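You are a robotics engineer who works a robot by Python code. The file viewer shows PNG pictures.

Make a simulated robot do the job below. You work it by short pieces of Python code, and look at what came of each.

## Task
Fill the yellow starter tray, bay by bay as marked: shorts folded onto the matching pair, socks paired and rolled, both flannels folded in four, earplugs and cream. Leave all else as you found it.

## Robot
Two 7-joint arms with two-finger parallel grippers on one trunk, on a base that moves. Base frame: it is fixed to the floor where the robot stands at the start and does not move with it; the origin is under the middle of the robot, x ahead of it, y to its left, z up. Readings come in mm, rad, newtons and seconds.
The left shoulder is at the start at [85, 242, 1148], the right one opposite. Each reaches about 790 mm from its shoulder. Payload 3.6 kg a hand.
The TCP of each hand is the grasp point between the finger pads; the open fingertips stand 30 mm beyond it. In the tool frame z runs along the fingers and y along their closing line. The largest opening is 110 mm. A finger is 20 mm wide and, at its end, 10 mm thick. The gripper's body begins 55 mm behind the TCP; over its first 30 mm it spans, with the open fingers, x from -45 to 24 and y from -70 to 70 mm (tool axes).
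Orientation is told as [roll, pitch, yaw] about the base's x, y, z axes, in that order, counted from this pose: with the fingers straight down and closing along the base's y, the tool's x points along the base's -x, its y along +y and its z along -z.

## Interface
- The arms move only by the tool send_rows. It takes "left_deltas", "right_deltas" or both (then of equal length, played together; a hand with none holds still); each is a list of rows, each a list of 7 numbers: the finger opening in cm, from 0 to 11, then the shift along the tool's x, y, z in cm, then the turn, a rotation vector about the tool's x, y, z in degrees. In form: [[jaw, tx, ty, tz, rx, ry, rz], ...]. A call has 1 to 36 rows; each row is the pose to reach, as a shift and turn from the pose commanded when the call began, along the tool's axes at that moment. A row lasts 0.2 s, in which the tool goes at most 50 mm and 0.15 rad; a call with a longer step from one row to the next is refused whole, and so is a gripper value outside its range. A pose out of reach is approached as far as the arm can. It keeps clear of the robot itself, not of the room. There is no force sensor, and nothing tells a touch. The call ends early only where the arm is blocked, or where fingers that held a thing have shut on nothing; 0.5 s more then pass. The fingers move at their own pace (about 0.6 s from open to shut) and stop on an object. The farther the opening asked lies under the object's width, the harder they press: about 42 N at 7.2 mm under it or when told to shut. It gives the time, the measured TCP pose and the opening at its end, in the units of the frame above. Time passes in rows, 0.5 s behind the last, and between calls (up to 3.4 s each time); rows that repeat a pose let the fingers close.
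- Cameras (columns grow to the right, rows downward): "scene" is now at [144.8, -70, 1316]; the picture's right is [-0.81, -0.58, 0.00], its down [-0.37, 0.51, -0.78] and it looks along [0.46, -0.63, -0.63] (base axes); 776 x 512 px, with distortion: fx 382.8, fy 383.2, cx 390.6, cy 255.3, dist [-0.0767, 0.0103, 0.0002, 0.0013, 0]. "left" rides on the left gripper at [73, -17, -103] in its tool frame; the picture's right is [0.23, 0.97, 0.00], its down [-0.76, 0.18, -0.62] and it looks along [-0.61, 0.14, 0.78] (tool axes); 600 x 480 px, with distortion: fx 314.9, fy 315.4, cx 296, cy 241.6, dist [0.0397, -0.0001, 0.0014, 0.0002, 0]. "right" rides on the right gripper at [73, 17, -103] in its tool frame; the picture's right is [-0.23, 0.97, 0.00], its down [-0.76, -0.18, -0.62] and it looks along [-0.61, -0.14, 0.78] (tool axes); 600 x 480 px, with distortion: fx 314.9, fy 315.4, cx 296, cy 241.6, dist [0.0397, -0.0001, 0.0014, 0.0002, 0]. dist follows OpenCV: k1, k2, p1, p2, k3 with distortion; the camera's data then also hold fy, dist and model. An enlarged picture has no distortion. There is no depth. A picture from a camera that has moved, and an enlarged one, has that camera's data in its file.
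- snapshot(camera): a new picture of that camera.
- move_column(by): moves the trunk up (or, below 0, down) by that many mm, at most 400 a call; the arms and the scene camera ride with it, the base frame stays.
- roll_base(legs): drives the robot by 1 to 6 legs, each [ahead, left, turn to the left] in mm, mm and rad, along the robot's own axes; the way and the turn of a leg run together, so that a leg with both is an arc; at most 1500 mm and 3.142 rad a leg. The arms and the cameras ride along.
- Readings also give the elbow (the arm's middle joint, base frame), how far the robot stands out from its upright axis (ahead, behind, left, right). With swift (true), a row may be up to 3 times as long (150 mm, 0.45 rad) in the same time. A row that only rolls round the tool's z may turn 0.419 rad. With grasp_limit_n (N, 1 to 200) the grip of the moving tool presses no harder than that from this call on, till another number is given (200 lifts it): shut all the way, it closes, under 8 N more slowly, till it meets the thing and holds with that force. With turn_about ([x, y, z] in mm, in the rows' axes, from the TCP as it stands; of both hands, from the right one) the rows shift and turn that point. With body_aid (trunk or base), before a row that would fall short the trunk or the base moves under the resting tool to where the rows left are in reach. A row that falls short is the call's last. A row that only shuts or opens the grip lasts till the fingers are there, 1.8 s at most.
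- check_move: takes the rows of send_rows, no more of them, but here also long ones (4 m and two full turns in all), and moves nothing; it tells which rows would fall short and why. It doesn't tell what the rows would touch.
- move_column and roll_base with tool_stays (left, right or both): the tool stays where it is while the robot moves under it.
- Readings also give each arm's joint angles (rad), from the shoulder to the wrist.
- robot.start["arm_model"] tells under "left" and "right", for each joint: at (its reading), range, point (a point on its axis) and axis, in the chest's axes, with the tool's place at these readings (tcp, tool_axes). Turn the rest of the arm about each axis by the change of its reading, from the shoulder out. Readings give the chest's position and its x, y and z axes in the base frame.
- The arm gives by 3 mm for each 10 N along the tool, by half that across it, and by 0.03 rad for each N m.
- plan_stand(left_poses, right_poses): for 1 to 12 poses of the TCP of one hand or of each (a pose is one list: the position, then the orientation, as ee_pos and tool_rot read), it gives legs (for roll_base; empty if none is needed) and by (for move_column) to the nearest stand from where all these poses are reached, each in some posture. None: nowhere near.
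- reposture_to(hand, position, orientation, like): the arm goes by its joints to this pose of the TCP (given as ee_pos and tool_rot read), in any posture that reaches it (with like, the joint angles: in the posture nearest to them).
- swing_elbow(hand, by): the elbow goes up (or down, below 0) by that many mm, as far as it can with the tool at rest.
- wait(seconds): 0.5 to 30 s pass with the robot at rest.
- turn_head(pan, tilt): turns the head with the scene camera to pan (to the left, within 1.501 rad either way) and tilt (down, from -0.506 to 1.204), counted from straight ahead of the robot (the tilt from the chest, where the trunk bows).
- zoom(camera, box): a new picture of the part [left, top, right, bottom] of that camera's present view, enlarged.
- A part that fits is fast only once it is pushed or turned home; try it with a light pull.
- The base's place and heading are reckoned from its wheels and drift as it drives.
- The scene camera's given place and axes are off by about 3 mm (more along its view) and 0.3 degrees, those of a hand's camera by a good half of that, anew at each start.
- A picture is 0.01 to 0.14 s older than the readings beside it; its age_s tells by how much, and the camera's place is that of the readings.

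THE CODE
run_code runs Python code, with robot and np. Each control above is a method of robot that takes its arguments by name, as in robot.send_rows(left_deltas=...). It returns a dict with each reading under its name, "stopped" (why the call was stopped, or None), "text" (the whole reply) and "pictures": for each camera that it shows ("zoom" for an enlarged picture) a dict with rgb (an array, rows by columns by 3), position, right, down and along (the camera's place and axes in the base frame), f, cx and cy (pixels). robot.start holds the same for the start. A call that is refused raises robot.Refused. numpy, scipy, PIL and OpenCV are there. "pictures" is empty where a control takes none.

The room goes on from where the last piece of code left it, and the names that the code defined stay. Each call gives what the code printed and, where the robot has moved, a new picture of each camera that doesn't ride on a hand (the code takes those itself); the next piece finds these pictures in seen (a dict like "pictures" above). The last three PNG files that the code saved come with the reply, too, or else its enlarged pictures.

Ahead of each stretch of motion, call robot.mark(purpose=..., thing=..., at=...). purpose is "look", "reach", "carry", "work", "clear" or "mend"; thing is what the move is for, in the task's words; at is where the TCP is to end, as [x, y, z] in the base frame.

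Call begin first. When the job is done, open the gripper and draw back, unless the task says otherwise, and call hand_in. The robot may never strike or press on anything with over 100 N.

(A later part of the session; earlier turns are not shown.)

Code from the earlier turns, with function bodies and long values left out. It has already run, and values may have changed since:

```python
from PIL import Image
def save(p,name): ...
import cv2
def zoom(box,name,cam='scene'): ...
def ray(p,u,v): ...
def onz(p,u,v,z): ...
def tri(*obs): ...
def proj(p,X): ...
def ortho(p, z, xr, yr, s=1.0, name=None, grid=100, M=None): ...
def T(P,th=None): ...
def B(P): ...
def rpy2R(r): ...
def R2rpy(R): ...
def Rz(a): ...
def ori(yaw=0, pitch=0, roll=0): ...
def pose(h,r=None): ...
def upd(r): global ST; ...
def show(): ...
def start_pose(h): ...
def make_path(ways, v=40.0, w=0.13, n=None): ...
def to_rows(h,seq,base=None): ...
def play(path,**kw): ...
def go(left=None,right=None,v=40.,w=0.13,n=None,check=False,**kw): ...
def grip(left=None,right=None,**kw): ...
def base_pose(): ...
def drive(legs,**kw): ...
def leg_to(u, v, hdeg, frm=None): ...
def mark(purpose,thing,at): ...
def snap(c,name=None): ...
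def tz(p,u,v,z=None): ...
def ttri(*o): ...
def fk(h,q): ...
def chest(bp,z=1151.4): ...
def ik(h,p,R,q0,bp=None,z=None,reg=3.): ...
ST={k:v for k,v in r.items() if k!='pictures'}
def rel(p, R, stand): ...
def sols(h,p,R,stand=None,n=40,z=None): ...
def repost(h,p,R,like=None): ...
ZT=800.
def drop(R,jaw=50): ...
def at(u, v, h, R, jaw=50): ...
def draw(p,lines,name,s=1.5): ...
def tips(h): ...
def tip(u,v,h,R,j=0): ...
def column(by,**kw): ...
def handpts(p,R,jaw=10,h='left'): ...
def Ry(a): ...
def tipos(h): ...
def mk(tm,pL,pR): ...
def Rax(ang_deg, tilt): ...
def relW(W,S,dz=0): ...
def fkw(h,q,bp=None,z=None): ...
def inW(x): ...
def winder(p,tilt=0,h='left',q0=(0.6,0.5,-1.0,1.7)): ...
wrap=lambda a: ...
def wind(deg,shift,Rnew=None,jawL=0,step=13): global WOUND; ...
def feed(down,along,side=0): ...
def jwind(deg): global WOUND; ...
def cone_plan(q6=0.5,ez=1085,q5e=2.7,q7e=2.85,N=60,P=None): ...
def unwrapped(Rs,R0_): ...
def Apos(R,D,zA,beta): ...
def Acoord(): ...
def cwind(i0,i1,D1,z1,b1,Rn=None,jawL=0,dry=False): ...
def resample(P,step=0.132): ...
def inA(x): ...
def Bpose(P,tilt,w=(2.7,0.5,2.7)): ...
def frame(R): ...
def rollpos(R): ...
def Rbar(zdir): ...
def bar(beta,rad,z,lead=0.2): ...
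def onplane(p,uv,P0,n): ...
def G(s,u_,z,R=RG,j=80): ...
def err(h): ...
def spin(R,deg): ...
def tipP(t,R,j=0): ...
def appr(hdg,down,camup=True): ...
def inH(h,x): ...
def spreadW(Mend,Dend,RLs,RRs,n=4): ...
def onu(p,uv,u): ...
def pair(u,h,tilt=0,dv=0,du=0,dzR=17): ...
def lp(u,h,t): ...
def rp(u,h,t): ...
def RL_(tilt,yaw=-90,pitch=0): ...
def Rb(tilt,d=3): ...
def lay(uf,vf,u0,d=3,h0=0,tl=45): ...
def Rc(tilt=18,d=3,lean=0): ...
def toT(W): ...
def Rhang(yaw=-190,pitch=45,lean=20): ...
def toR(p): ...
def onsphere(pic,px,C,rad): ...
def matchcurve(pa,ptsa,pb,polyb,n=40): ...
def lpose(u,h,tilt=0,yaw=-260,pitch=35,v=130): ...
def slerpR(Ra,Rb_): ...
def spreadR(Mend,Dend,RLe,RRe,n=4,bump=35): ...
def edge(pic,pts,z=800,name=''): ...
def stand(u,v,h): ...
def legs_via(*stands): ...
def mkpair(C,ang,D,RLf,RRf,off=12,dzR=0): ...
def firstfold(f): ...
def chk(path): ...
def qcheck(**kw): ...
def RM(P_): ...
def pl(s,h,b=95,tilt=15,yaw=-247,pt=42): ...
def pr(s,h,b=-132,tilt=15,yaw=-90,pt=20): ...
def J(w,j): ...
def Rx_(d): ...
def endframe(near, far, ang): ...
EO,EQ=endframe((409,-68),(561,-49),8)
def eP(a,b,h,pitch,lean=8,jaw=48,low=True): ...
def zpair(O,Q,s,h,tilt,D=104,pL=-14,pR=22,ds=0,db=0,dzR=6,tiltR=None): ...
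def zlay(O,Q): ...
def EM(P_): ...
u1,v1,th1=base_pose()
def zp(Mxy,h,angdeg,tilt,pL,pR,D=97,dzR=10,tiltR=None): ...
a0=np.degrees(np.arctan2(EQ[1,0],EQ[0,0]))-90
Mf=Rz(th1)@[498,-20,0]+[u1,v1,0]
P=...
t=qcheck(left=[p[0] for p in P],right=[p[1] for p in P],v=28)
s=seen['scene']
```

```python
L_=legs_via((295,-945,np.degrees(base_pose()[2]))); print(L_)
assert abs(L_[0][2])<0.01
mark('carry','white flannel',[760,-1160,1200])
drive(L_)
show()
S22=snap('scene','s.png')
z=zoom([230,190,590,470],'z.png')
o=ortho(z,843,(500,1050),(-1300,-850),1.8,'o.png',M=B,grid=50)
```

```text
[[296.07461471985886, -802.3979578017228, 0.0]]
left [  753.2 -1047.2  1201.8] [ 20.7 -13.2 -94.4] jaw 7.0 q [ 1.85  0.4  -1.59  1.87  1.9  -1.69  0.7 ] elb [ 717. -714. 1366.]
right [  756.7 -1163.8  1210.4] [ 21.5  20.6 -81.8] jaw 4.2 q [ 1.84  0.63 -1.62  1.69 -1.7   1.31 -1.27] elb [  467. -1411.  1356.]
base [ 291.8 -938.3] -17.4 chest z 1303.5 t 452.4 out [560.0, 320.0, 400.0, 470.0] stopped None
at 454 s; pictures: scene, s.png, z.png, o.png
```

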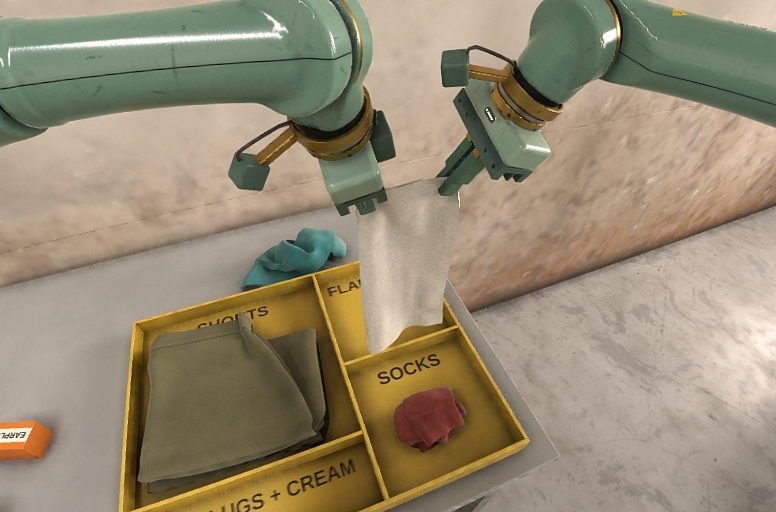

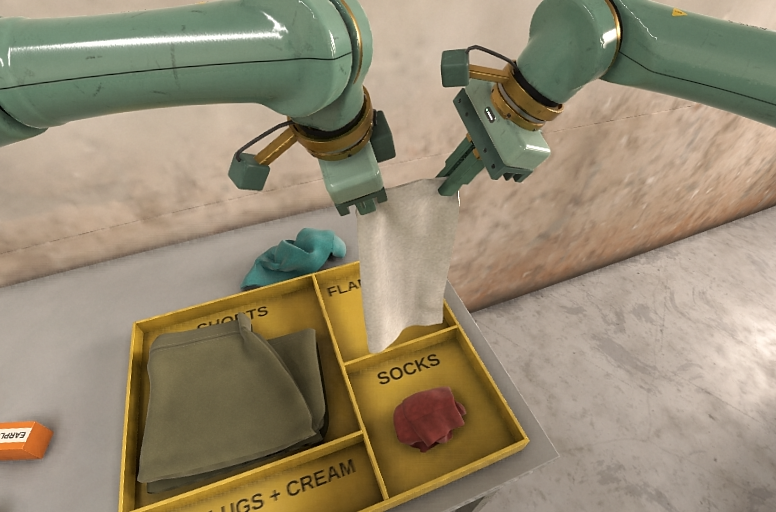

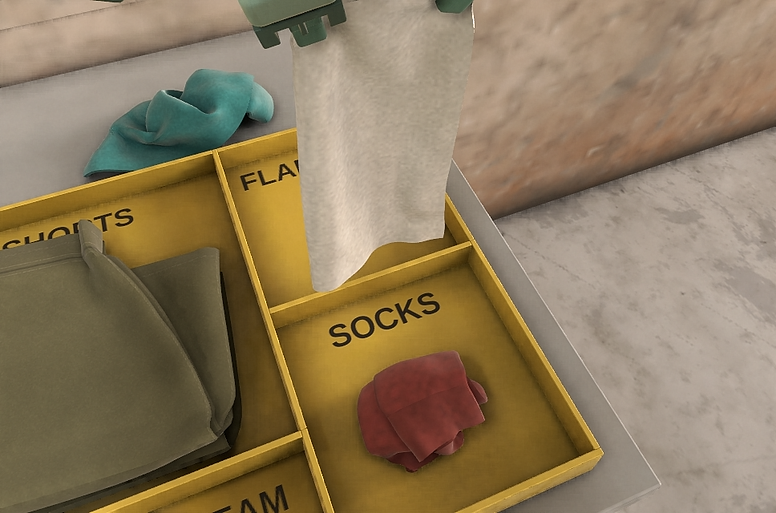

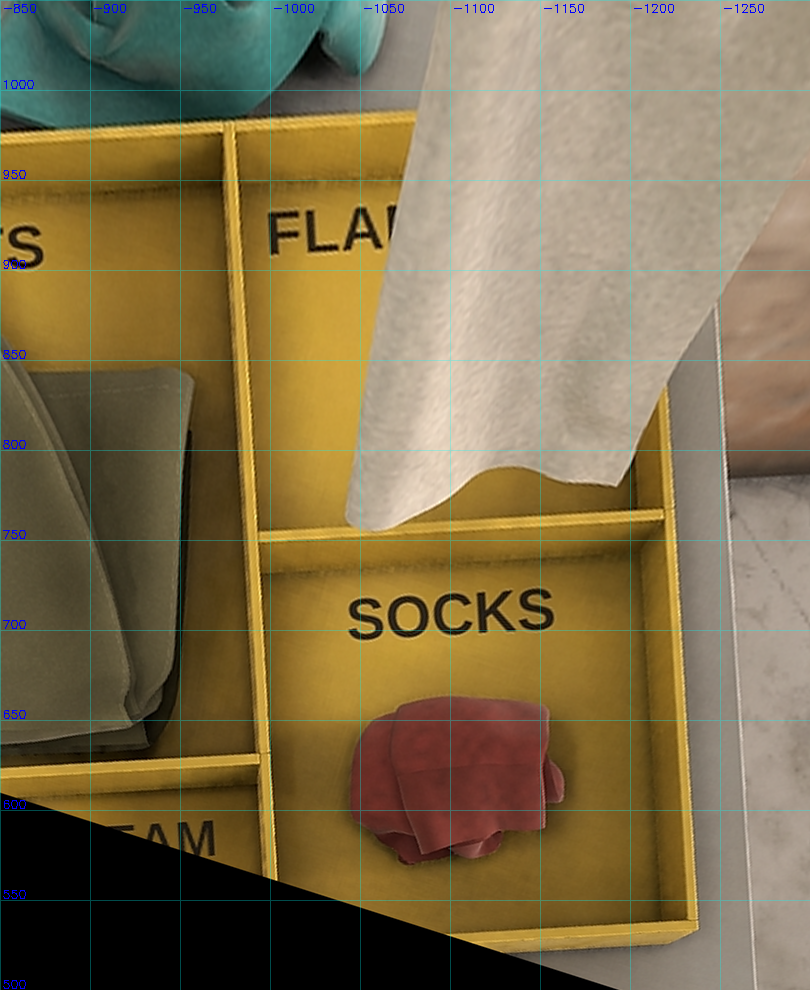

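```python
Ob=np.array([873.,-1099,0]);Qb=Rz(np.radians(3.3))
def zb(s,h,tilt,tiltR=None,pL=0,pR=27,D=99,dzR=10,ds=-1,db=0): return zpair(Ob,Qb,s,h,tilt,D=D,pL=pL,pR=pR,ds=ds,db=db,dzR=dzR,tiltR=tiltR)
P0=[zb(-100,335,18)]
P1=[zb(-88,290,18),zb(-52,252,22),zb(-15,215,26),zb(35,168,32,36),zb(85,122,38,44),zb(45,110,38,42),zb(0,78,36),zb(-30,48,35)]
t=qcheck(left=[p[0] for p in P0+P1],right=[p[1] for p in P0+P1],v=25); print(t[:500])
if t.startswith('every'):
    go(left=[p[0] for p in P0],right=[p[1] for p in P0],v=14,w=0.06)
    show();print(err('left'),err('right'))
    z=zoom([300,170,520,390],'z.png'); r=snap('right','r.png'); l=snap('left','l.png')
```

```text
right hand would fall short: row 14 (row 14: the arm is stretched; short by 20.0 mm and 0.052 rad; another posture of the arm reaches the last pose; with body_aid the robot looks for a place from which the rows are in reach)
at 454 s; pictures: scene
```

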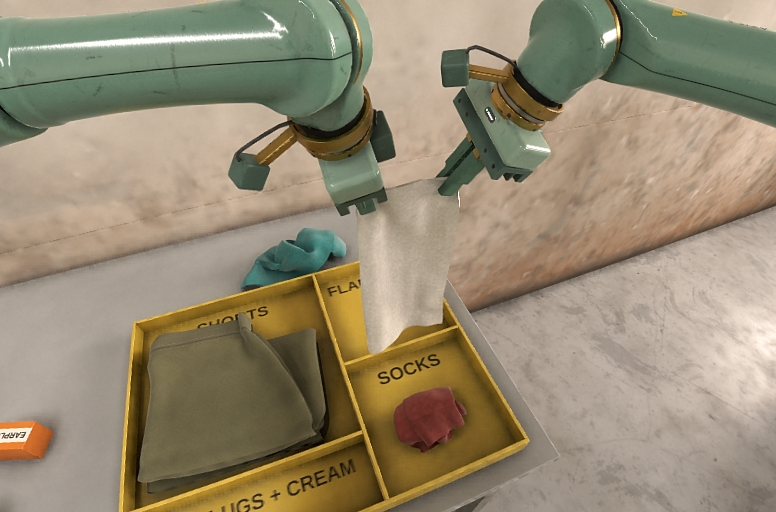

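```python
P1=[zb(-88,290,18),zb(-52,252,22),zb(-15,215,28),zb(30,170,36,38),zb(68,128,43,46),zb(38,108,40,43),zb(0,78,36),zb(-30,48,35)]
t=qcheck(left=[p[0] for p in P0+P1],right=[p[1] for p in P0+P1],v=25); print(t[:500])
if t.startswith('every'):
    go(left=[p[0] for p in P0],right=[p[1] for p in P0],v=14,w=0.06)
    show();print(err('left'),err('right'))
    z=zoom([300,170,520,390],'z.png'); r=snap('right','r.png'); l=snap('left','l.png')
```

```text
every row is in reach
left [  759.8 -1056.5  1163.9] [ 17.9  -0.1 -87. ] jaw 7.0 q [ 1.88  0.22 -1.73  1.65  2.07 -1.83  0.79] elb [ 710. -771. 1373.]
right [  769.6 -1168.3  1170.4] [ 20.1  25.5 -78. ] jaw 4.2 q [ 1.72  0.61 -1.6   1.57 -1.61  1.28 -1.46] elb [  475. -1409.  1324.]
base [ 291.8 -938.1] -17.4 chest z 1303.5 t 455.2 out [580.0, 320.0, 340.0, 460.0] stopped None
[-0.3 -0.5  0.4] [ 0.  -0.1 -0. ]
at 456 s; pictures: scene, z.png, r.png, l.png
```

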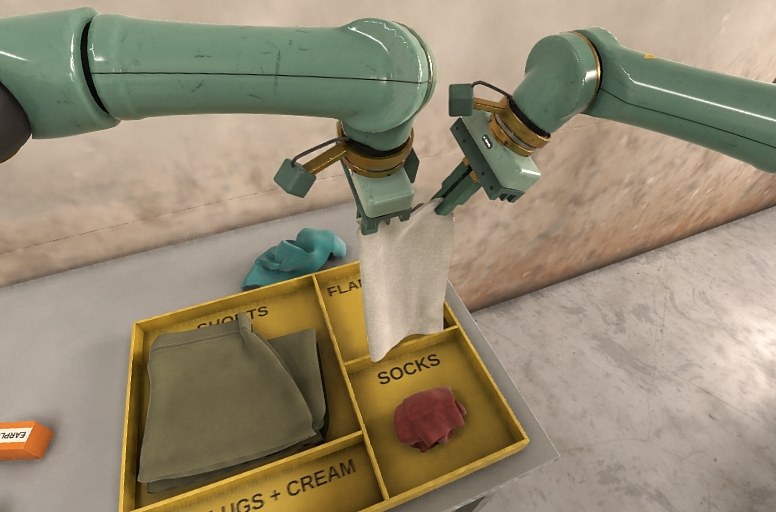

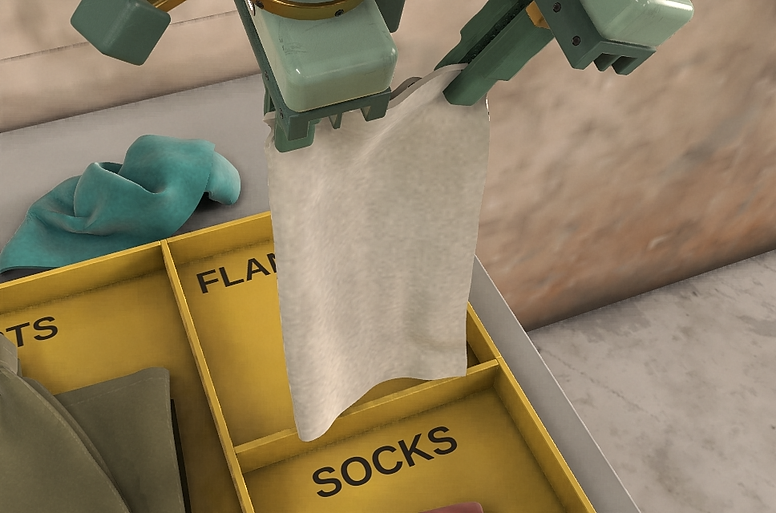

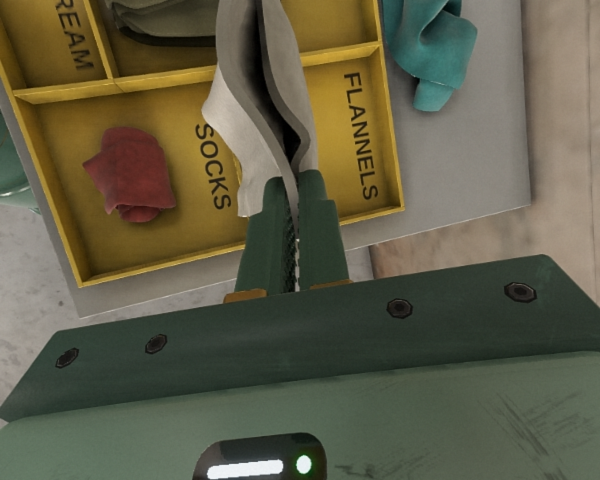

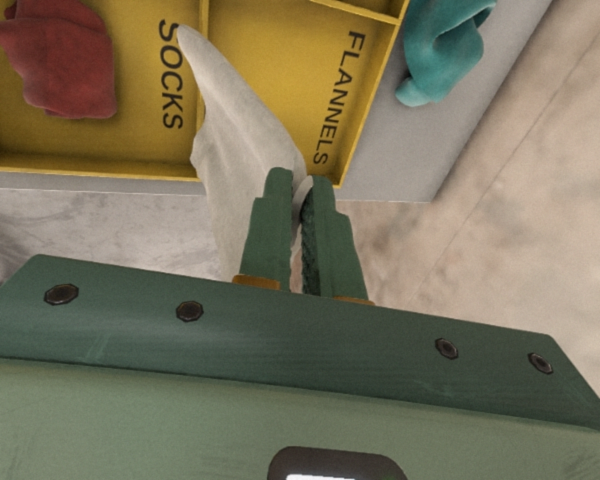

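```python
def inB(p): return (Qb.T@(np.array(p)-Ob)).round(1)
P_,e=ttri((z,305,441),(l,181,26),(r,203,110)); print('left bottom',inB(P_),e)
P_,e=ttri((z,466,375),(r,239,215)); print('right bottom',inB(P_),e)
P_,e=ttri((z,466,375),(l,196,172)); print('right bottom',inB(P_),e)
print(inB(tipos('left')),inB(tipos('right')))
r1=zoom([170,0,420,240],'r1.png','right')
```

```text
left bottom [-137.6   62.9  861. ] [1.1, 2.1, 1.1]
right bottom [-125.   -76.6  856.8] [1.4, 1.4]
right bottom [-125.   -83.5  864.4] [8.6, 8.6]
[-101.    49.5 1135. ] [ -99.   -49.5 1145. ]
at 456 s; pictures: r1.png
```

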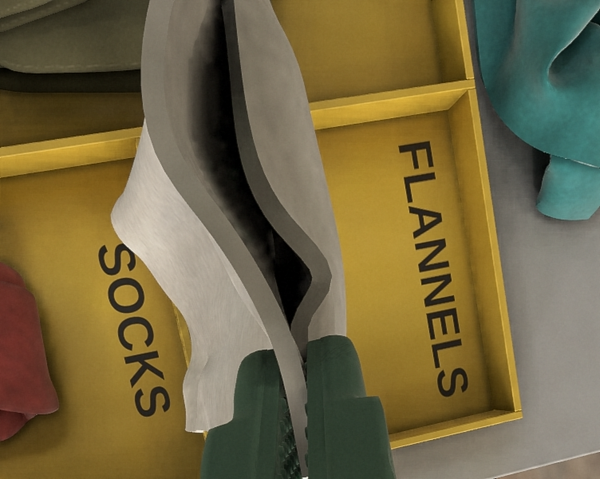

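```python
def zb(s,h,tilt,tiltR=None,pL=-1,pR=26,D=104,dzR=10,ds=-1,db=4): return zpair(Ob,Qb,s,h,tilt,D=D,pL=pL,pR=pR,ds=ds,db=db,dzR=dzR,tiltR=tiltR)
P1=[zb(-68,330,18),zb(-54,290,20),zb(-26,252,24),zb(8,215,30),zb(42,175,37,39),zb(68,138,43,46)]
t=qcheck(left=[p[0] for p in P1],right=[p[1] for p in P1],v=16); print(t[:500])
if t.startswith('every'):
    mark('carry','white flannel',list(P1[-1][1][0]))
    go(left=[p[0] for p in P1],right=[p[1] for p in P1],v=16)
    show();print(err('left'),err('right'))
    z=zoom([300,220,500,390],'z.png'); r=snap('right','r.png'); l=snap('left','l.png')
```

```text
every row is in reach
left [  916.2 -1040.4   959.4] [ 42.9  -0.6 -87.3] jaw 7.0 q [ 1.4   0.13 -1.91  1.13  1.06 -1.35  0.58] elb [ 702. -796. 1221.]
right [  926.2 -1156.7   966.8] [ 49.1  17.7 -67.3] jaw 4.2 q [ 1.18  0.12 -1.33  0.62 -1.46  0.67 -2.25] elb [  532. -1273.  1172.]
base [ 291.8 -938.1] -17.4 chest z 1303.5 t 460.8 out [690.0, 320.0, 330.0, 320.0] stopped None
[-0.  -0.5 -0.5] [0.2 0.5 0.1]
at 461 s; pictures: scene, z.png, r.png, l.png
```

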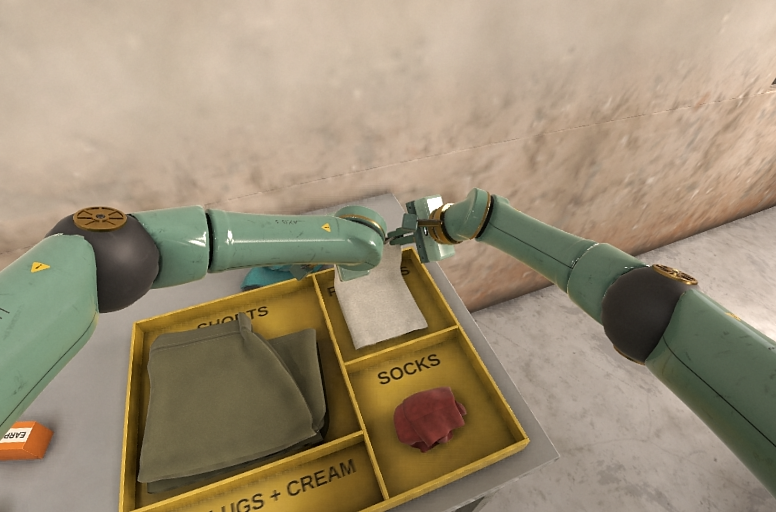

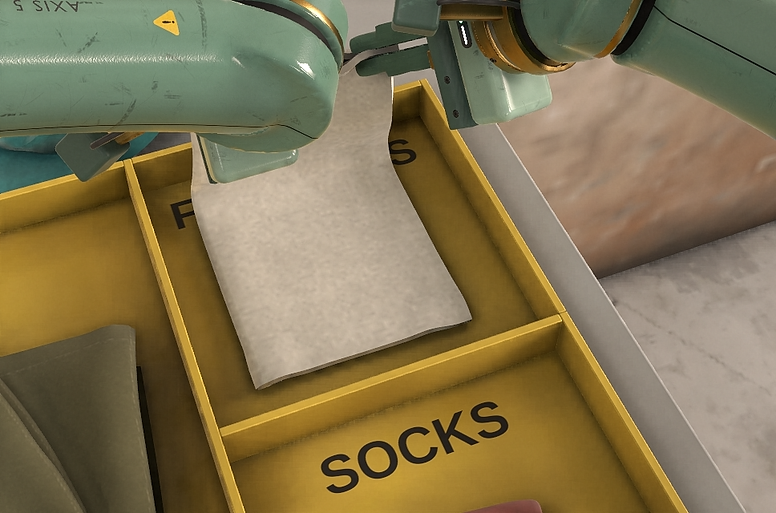

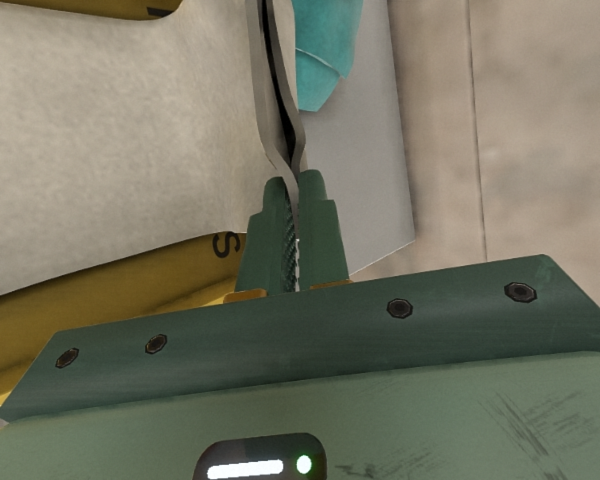

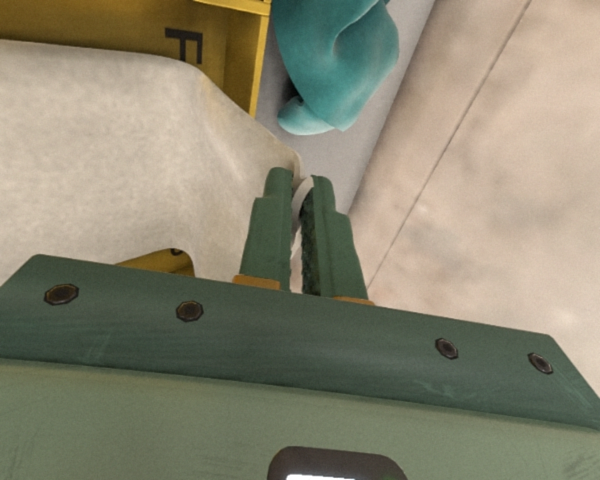

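```python
def BM(P_): return B(np.asarray(P_)@Qb.T+Ob)
o=ortho(z,813,(-130,130),(-130,130),3,'o.png',M=BM,grid=25)
print(inB(tz(z,257,388,814)),inB(tz(z,471,319,813)))
r1=zoom([0,0,300,300],'r1.png','right')
```

```text
[-77.9  79.9 814. ] [-79.  -69.5 813. ]
at 461 s; pictures: o.png, r1.png
```

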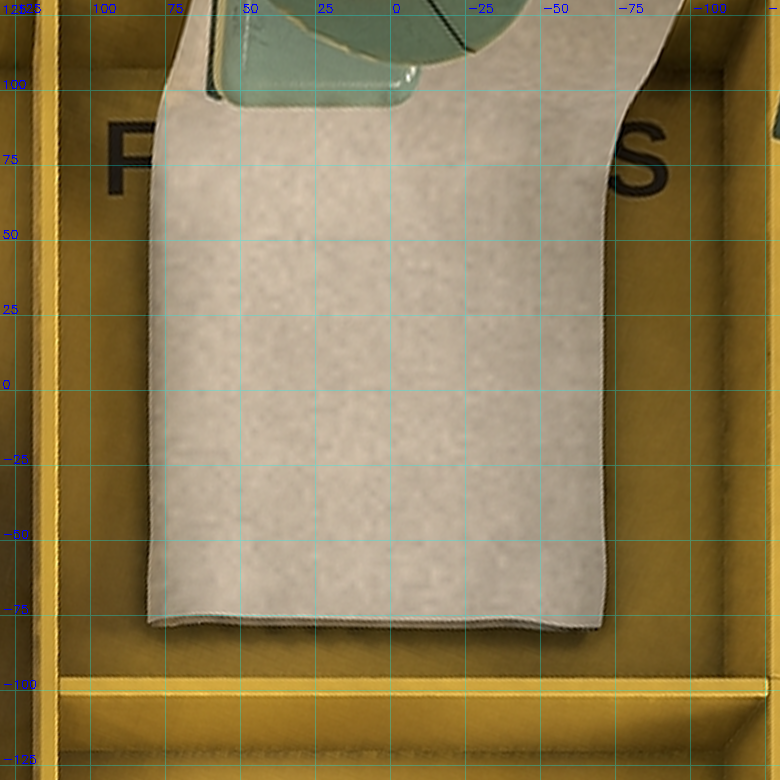

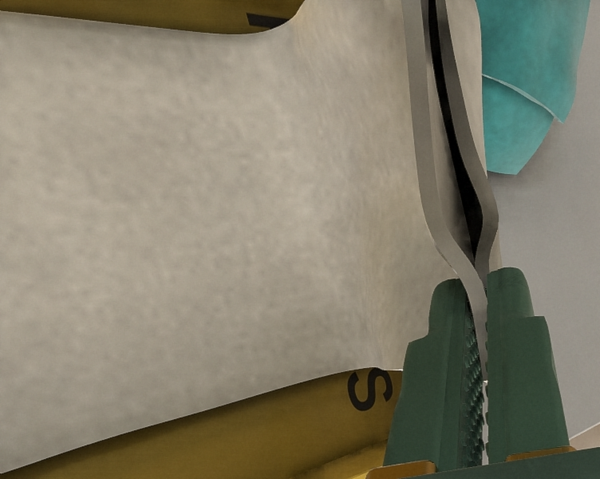

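```python
P2=[zb(45,112,40,43,db=5),zb(5,88,35,36,pR=24,db=5),zb(-26,58,30,pR=22,db=5),zb(-36,44,30,28,pR=21,db=5)]
t=qcheck(left=[p[0] for p in P2],right=[p[1] for p in P2],v=18); print(t[:500])
if t.startswith('every'):
    mark('work','white flannel',list(P2[-1][1][0]))
    go(left=[p[0] for p in P2],right=[p[1] for p in P2],v=18)
    show();print(err('left'),err('right'))
    z=zoom([300,220,500,390],'z.png'); r=snap('right','r.png'); l=snap('left','l.png')
```

```text
every row is in reach
left [  817.8 -1044.8   869.8] [ 30.   -0.9 -87.1] jaw 7.0 q [ 1.25  0.11 -1.93  1.21  1.12 -1.35  0.67] elb [ 686. -797. 1177.]
right [  827.5 -1159.    878.6] [ 29.7  18.4 -76.3] jaw 4.2 q [ 1.16  0.3  -1.64  1.   -1.74  0.68 -1.64] elb [  503. -1322.  1160.]
base [ 291.8 -938.1] -17.4 chest z 1303.0 t 463.1 out [610.0, 320.0, 330.0, 380.0] stopped None
[ 0.1 -0.2 -0.2] [-0.8  0.4 -0.1]
at 463 s; pictures: scene, z.png, r.png, l.png
```

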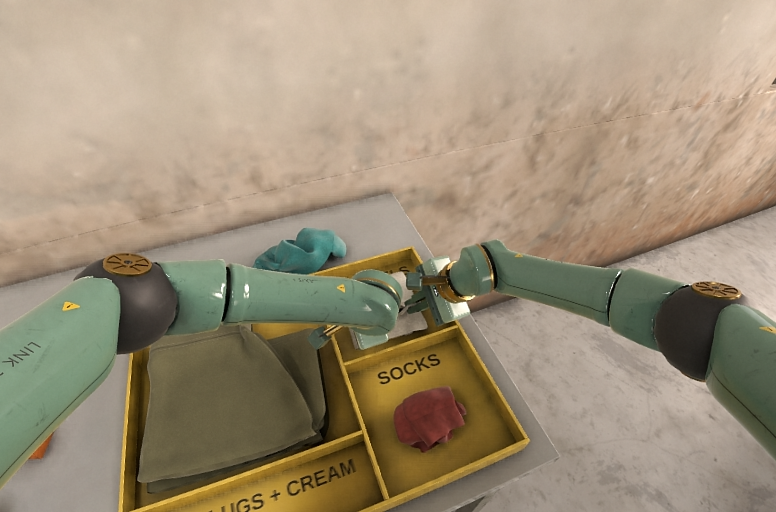

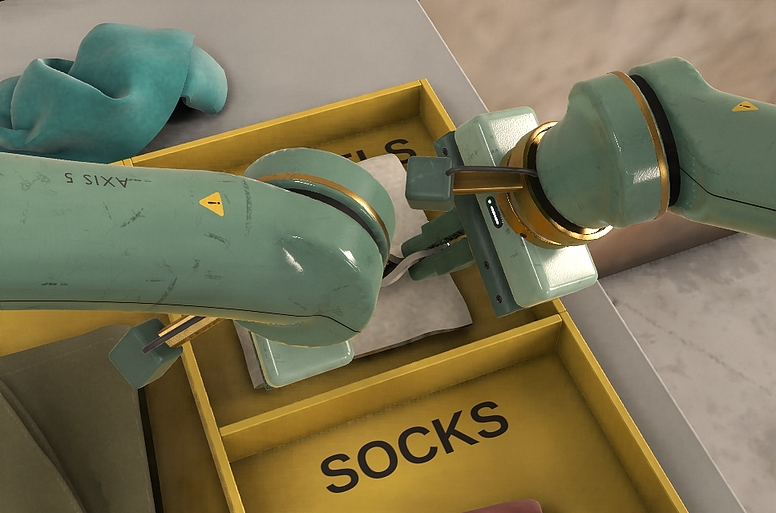

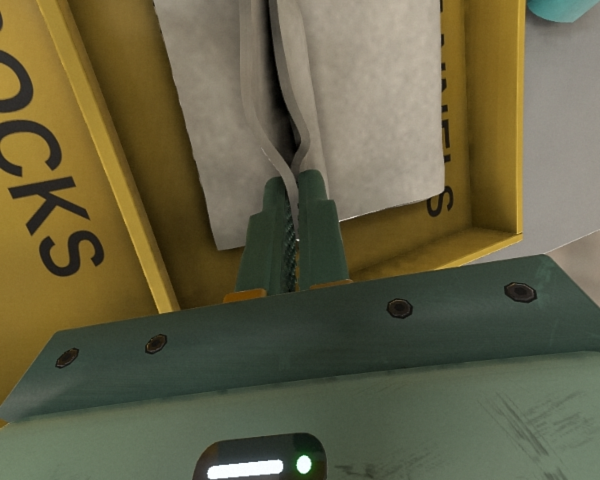

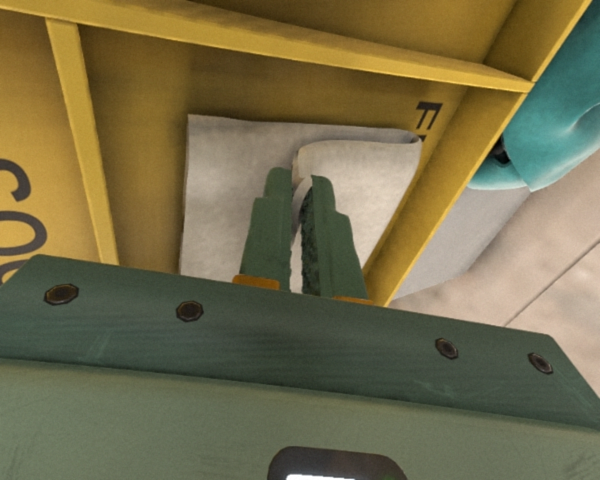

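```python
print('left cam hem',inB(tz(l,188,115,815)),'fold',inB(tz(l,422,139,822)),inB(tz(l,422,139,830)))
print('right cam hem',inB(tz(r,217,250,822)),'fold',inB(tz(r,444,188,830)),inB(tz(r,444,188,838)))
print('scene hem',inB(tz(z,471,323,813)),'fold',inB(tz(z,397,154,826)))
```

```text
left cam hem [-79.5  79.1 815. ] fold [ 68.4  71.9 822. ] [ 56.6  75.7 830. ]
right cam hem [-76.1 -72.  822. ] fold [ 81.1 -76.2 830. ] [ 72.8 -73.8 838. ]
scene hem [-82.1 -68.1 813. ] fold [ 64.6 -74.5 826. ]
at 463 s; pictures: none, as the robot has not moved
```

```python
def JJ(p,j): return (J(p[0],j),J(p[1],j))
P3=[JJ(zb(-50,44,30,28,pR=21,db=5),24),JJ(zb(-66,54,30,28,pR=21,db=5,D=110),24),JJ(zb(-90,105,26,24,pR=20,db=5,D=140),24)]
WL=[p[0] for p in P3];WR=[p[1] for p in P3]
# then apart: left toward the teal flannel, right back to its waiting place
WL+=[tipP([850,-900,ZT+190],Rb(22),30)]; WR+=toT([tipP([400,-230,1010],ori(-92,30),34)])
t=qcheck(left=WL,right=WR,v=30); print(t[:500])
if t.startswith('every'):
    mark('clear','white flannel',list(WR[-1][0]))
    grip(left=24,right=24)
    go(left=WL,right=WR,v=30)
    show();print([x for x in ST['text'].split('\n') if 'reach' in x])
    z=zoom([300,220,500,390],'z.png')
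    o=ortho(z,818,(-130,130),(-130,130),3,'o.png',M=BM,grid=25)
```

```text
every row is in reach
left [ 838.3 -900.1 1018.3] [ 22.2  -0.2 -87. ] jaw 30.1 q [ 1.54  0.68 -1.8   1.82  1.49 -1.56  0.52] elb [ 710. -631. 1273.]
right [  599.4 -1290.5  1036.3] [   0.2   30.3 -109.4] jaw 34.3 q [ 1.43  1.21 -1.67  1.98 -1.64  1.14 -1.22] elb [  307. -1487.  1272.]
base [ 291.8 -938.1] -17.4 chest z 1303.5 t 466.4 out [540.0, 320.0, 490.0, 590.0] stopped None
[]
at 466 s; pictures: scene, z.png, o.png
```

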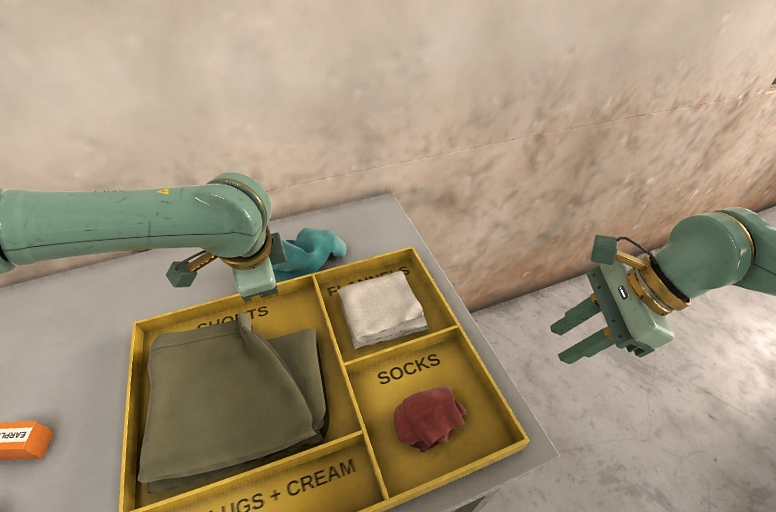

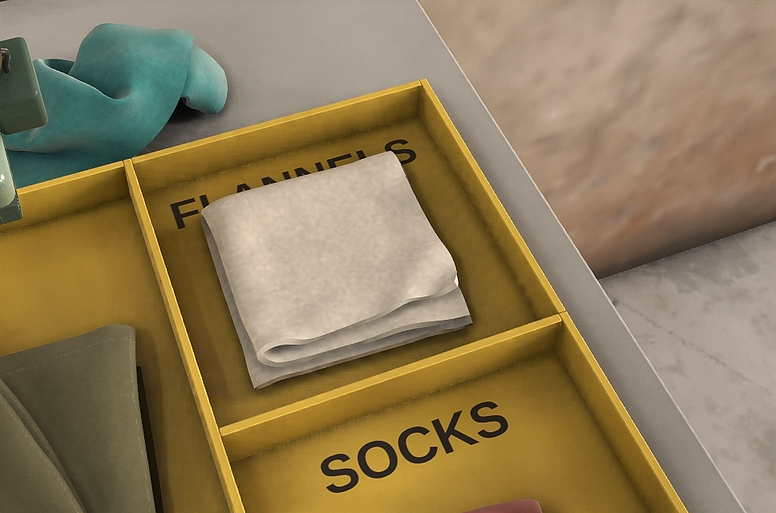

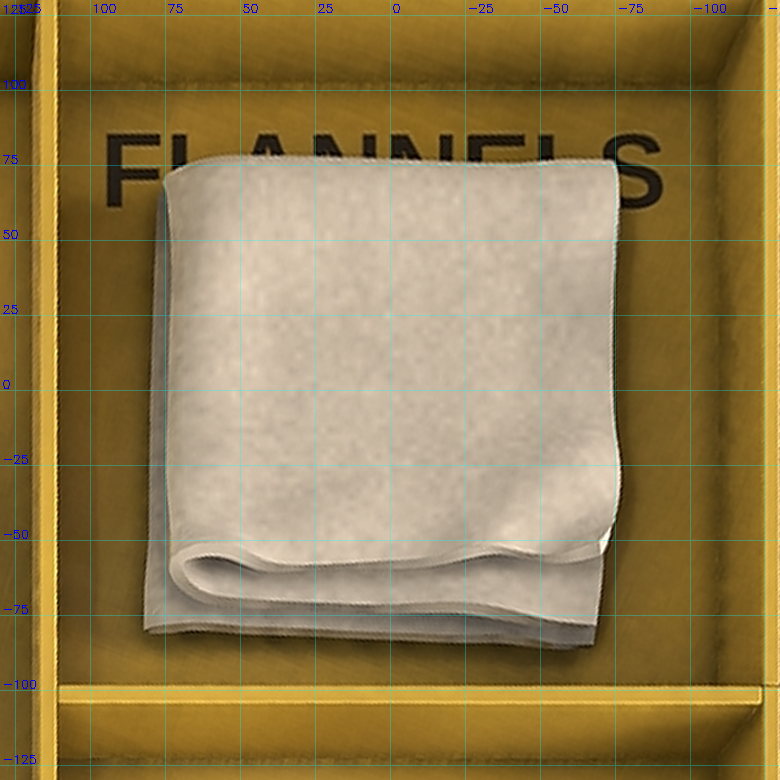

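```python
z=zoom([385,285,445,340],'z.png'); r=snap('right','r.png'); l=snap('left','l.png')
```

```text
at 466 s; pictures: z.png, r.png, l.png
```

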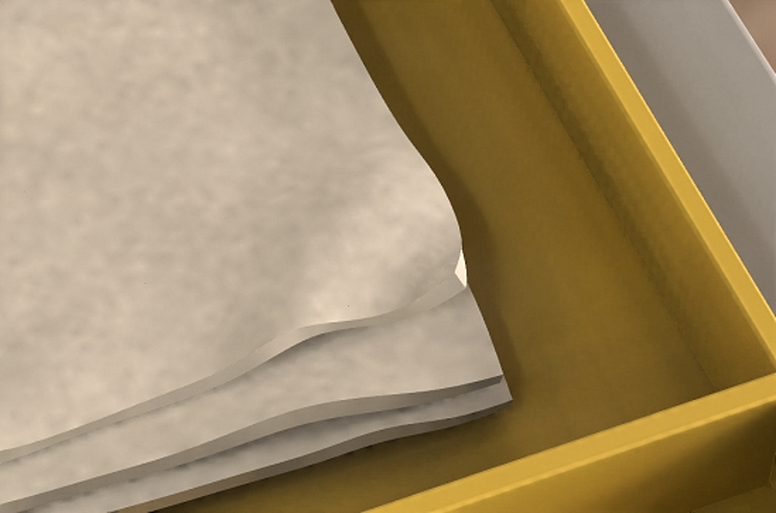

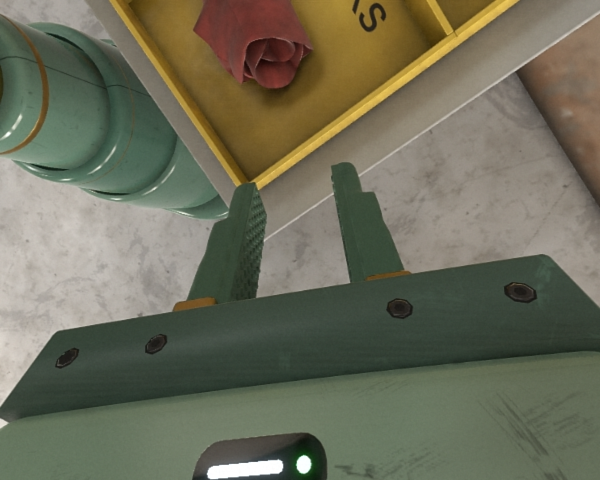

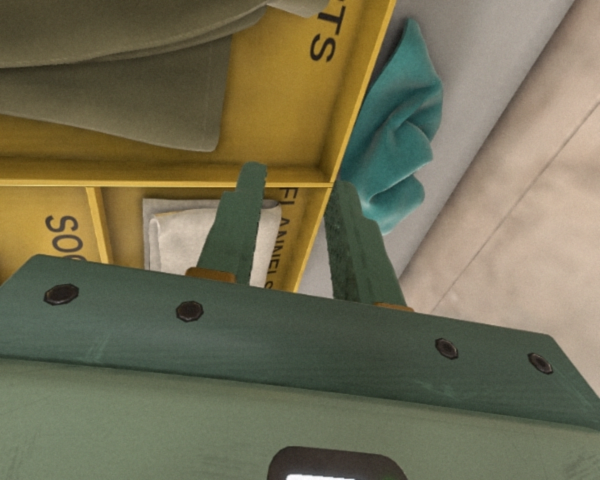

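```python
l1=zoom([320,0,480,128],'l1.png','left')
l2=zoom([290,0,530,250],'l2.png','left')
Image.fromarray(cv2.resize(S22['rgb'][215:305,225:360],None,fx=6,fy=6,interpolation=cv2.INTER_CUBIC)).save('a.png')
```

```text
at 466 s; pictures: l1.png, l2.png, a.png
```

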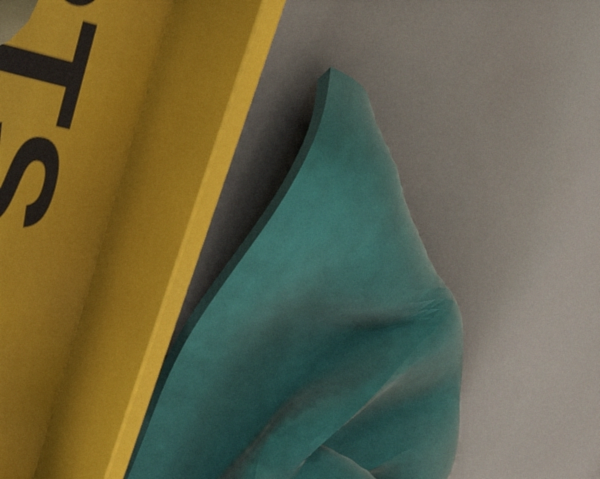

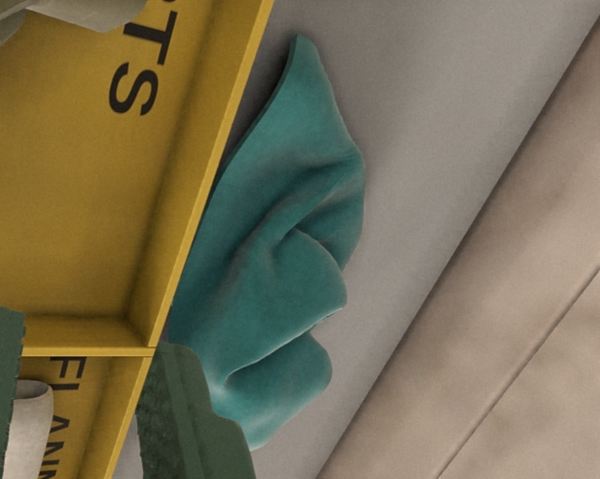

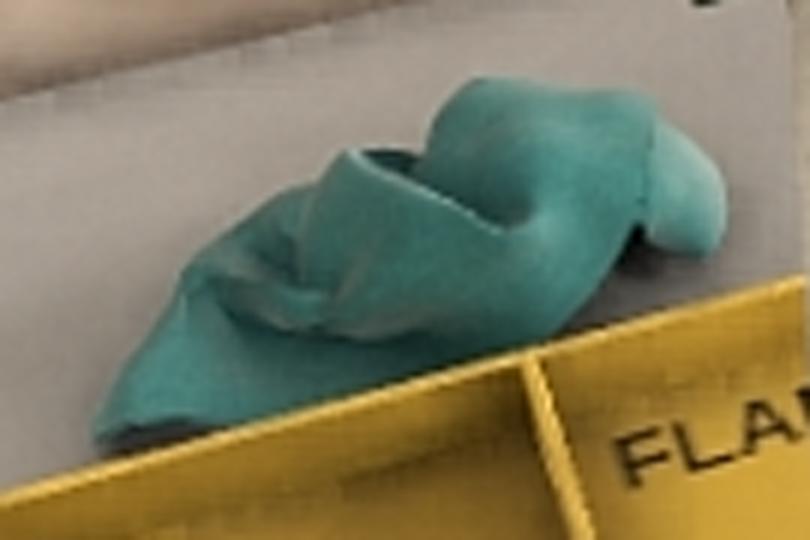

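```python
def a2s(x,y): return (225+(x+.5)/6-.5,215+(y+.5)/6-.5)
print('tip',ttri((l1,331,68),(S22,*a2s(95,438))))
print('far knee',ttri((l1,452,295),(S22,*a2s(190,268))))
for P_,e in matchcurve(l1,[(312,130),(285,190),(240,250)],S22,[a2s(*p) for p in [(95,440),(130,430),(160,420),(200,425),(230,425)]],15): print('near edge',P_,e)
print([tz(l1,*p,zz) for p in [(331,68),(285,190),(400,180),(452,295)] for zz in (805,815)])
print('rim',tz(l1,265,60,843),tz(l1,190,290,843))
```

```text
tip (array([1007.1, -819.2,  823.1]), [0.2, 0.2])
far knee (array([1089.8, -857.5,  815. ]), [1.8, 1.8])
near edge [1015.1 -831.6  815. ] [0.0, 0.0]
near edge [1020.4 -845.8  807.6] [0.0, 0.0]
near edge [1013.7 -861.8  807.9] [0.0, 0.0]
[array([1021.3, -818.4,  805. ]), array([1013.3, -818.8,  815. ]), array([1022.5, -845.9,  805. ]), array([1014.5, -845.4,  815. ]), array([1058.8, -835.6,  805. ]), array([1049.5, -835.5,  815. ]), array([1097.7, -858.3,  805. ]), array([1087.2, -857.4,  815. ])]
rim [ 973.2 -822.7  843. ] [ 976.7 -868.8  843. ]
at 466 s; pictures: none, as the robot has not moved
```

```python
Rt=Rc(29,8,-4)
W1=[tipP([960,-860,ZT+130],Rz(np.radians(5))@Ry(-26)@ori(-140,0),44),at(1030,-838,55,Rt,50)]
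W2=[at(1036,-838,0,Rt,50)]
t=qcheck(left=W1+W2); print(t[:400])
if t.startswith('every'):
    mark('reach','teal flannel',list(W2[0][0]))
    go(left=W1)
    show()
    l=snap('left','l.png')
    o=ortho(l,810,(950,1130),(-950,-760),3.5,'o.png',M=B,grid=25)
```

```text
left hand would fall short: row 14 (row 14: the arm is stretched; short by 16.0 mm and 0.0 rad; the last pose is in reach with the trunk moved by -100.0 mm; with body_aid the robot looks for a place from which the rows are in reach)
at 466 s; pictures: scene
```

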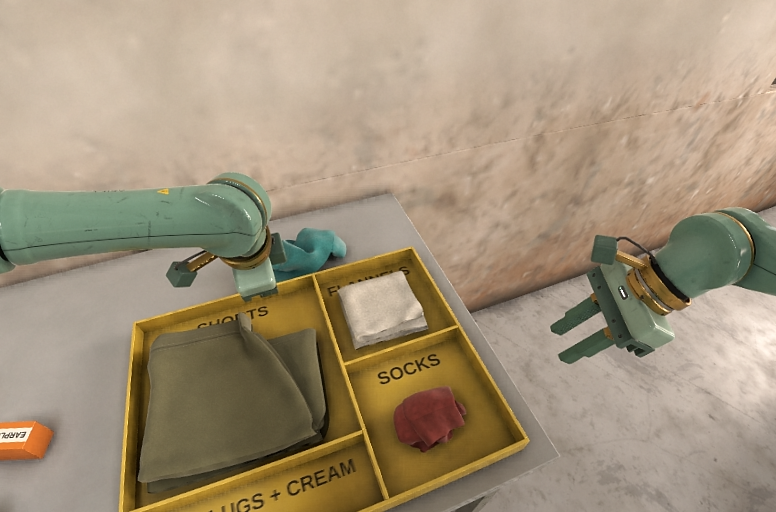

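```python
Rt=Rc(26,8,-4)
W1=[tipP([950,-865,ZT+175],Rz(np.radians(5))@Ry(-25)@ori(-140,0),44),at(1026,-838,150,Rt,50)]
t=qcheck(left=W1); print(t[:400])
if t.startswith('every'):
    mark('reach','teal flannel',list(at(1036,-838,0,Rt,50)[0]))
    go(left=W1)
    column(-100)
    show()
    print(qcheck(left=[at(1036,-838,0,Rt,50)])[:300])
    l=snap('left','l.png')
    o=ortho(l,810,(950,1130),(-950,-760),3.5,'o.png',M=B,grid=25)
```

```text
every row is in reach
left [1011.9 -838.   884.8] [   3.9   25.9 -171.8] jaw 50.8 q [ 1.24  0.63 -1.24  1.2   1.26 -1.4  -1.7 ] elb [ 716. -644. 1091.]
right [  598.7 -1290.9   936.9] [   0.    30.1 -109.4] jaw 34.3 q [ 1.08  1.25 -1.19  2.08 -1.82  1.29 -1.21] elb [  302. -1492.  1138.]
base [ 291.8 -938.1] -17.4 chest z 1203.8 t 471.5 out [690.0, 320.0, 480.0, 600.0] stopped None
every row is in reach
at 471 s; pictures: scene, l.png, o.png
```

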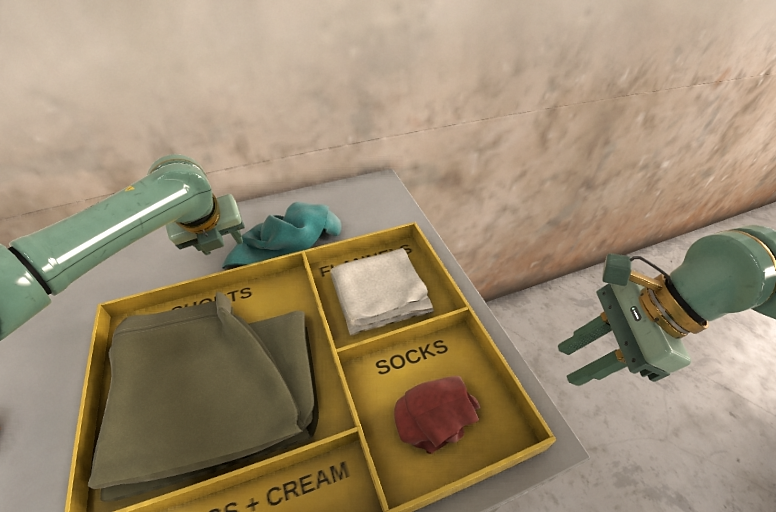

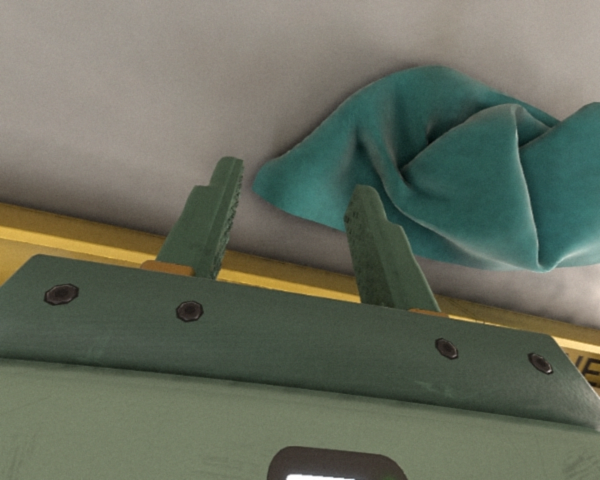

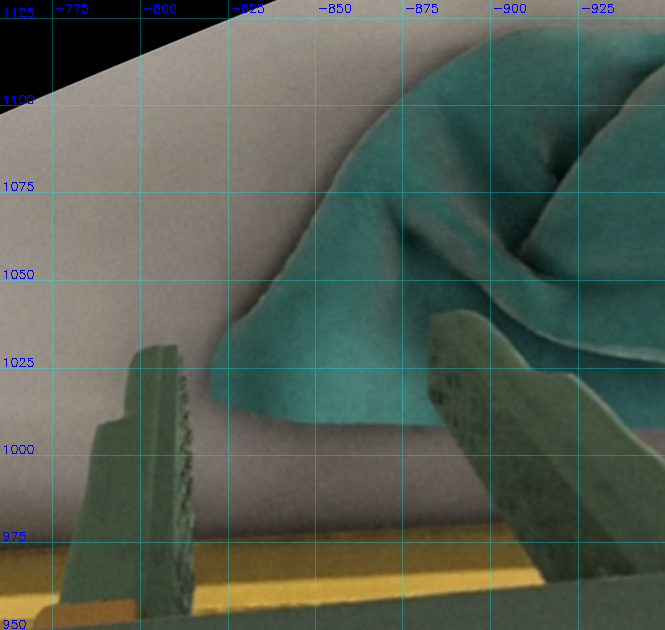

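```python
Rt=Rc(21,10,-3)
W=[at(1029,-837,25,Rt,50),at(1030,-837,8,Rt,50),at(1030,-837,0,Rt,50)]
t=qcheck(left=W); print(t[:400])
if t.startswith('every'):
    go(left=W,v=18)
    print(err('left'))
    l=snap('left','l.png')
```

```text
every row is in reach
[ 0.2 -0.2 -0.1]
at 473 s; pictures: scene, l.png
```

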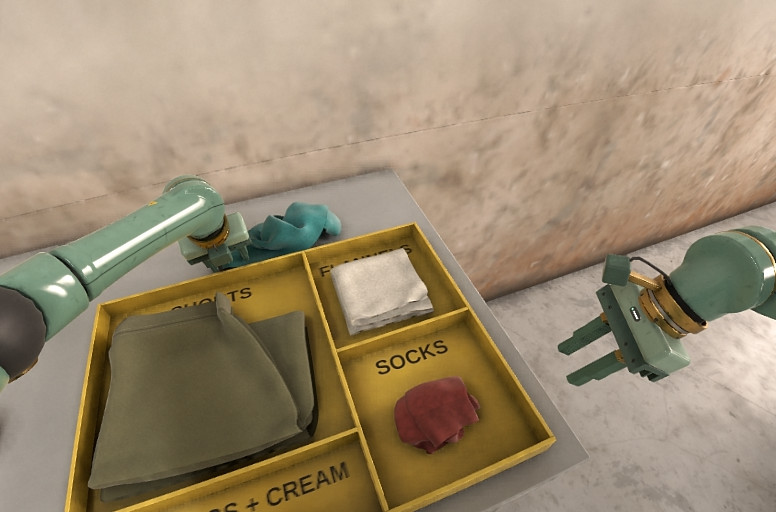

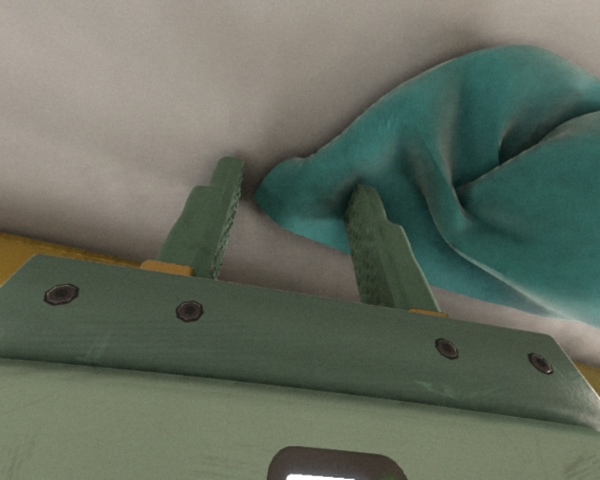

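```python
go(left=[at(1030,-837,-2.5,Rt,50)]); print(err('left'))
grip(left=0); print(ST['left_gripper_width'],err('left'))
l=snap('left','l.png'); l1=zoom([200,100,420,276],'l1.png','left')
```

```text
[ 0.3 -0.3  1.6]
5.2 [ 0.4 -1.1  2.4]
at 474 s; pictures: scene, l.png, l1.png
```

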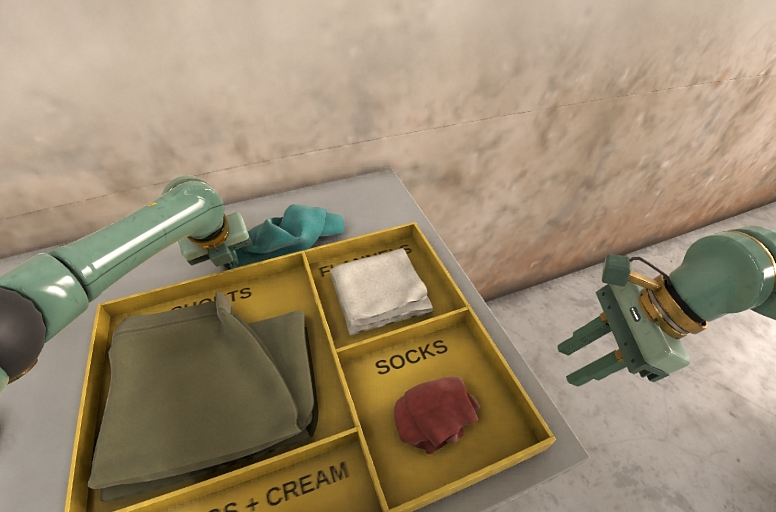

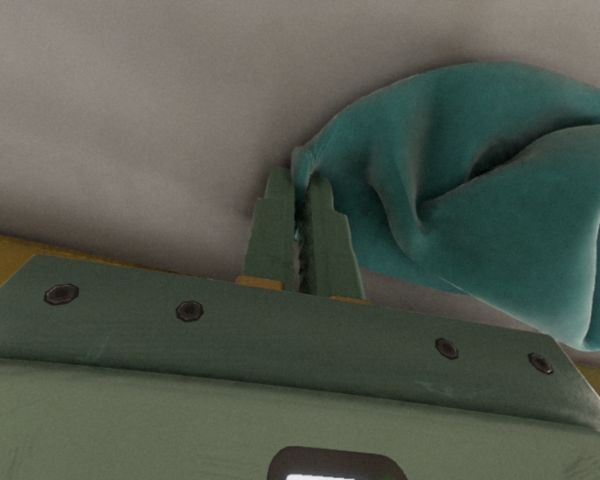

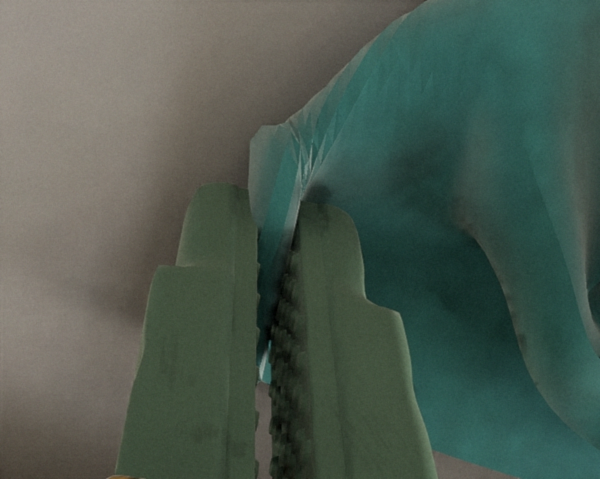

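```python
W1=[tipP([1028,-845,ZT+60],Rc(24,10)),tipP([1020,-880,ZT+200],Rz(np.radians(5))@Ry(-34)@ori(-160,0)),tipP([985,-920,ZT+345],Ry(-42)@ori(-135,0))]
print(qcheck(left=W1)[:300])
for Re_ in [Ry(-25)@ori(-90,-10),Ry(-12)@ori(-90,-15),ori(-90,-15)]:
    W2=toT([tipP([510,110,1205],Re_)])
    print(qcheck(left=W1+W2)[:300], W2[0][0].round())
```

```text
every row is in reach
every row is in reach [ 801. -977. 1232.]
every row is in reach [ 808. -976. 1233.]
every row is in reach [ 814. -978. 1234.]
at 474 s; pictures: scene
```

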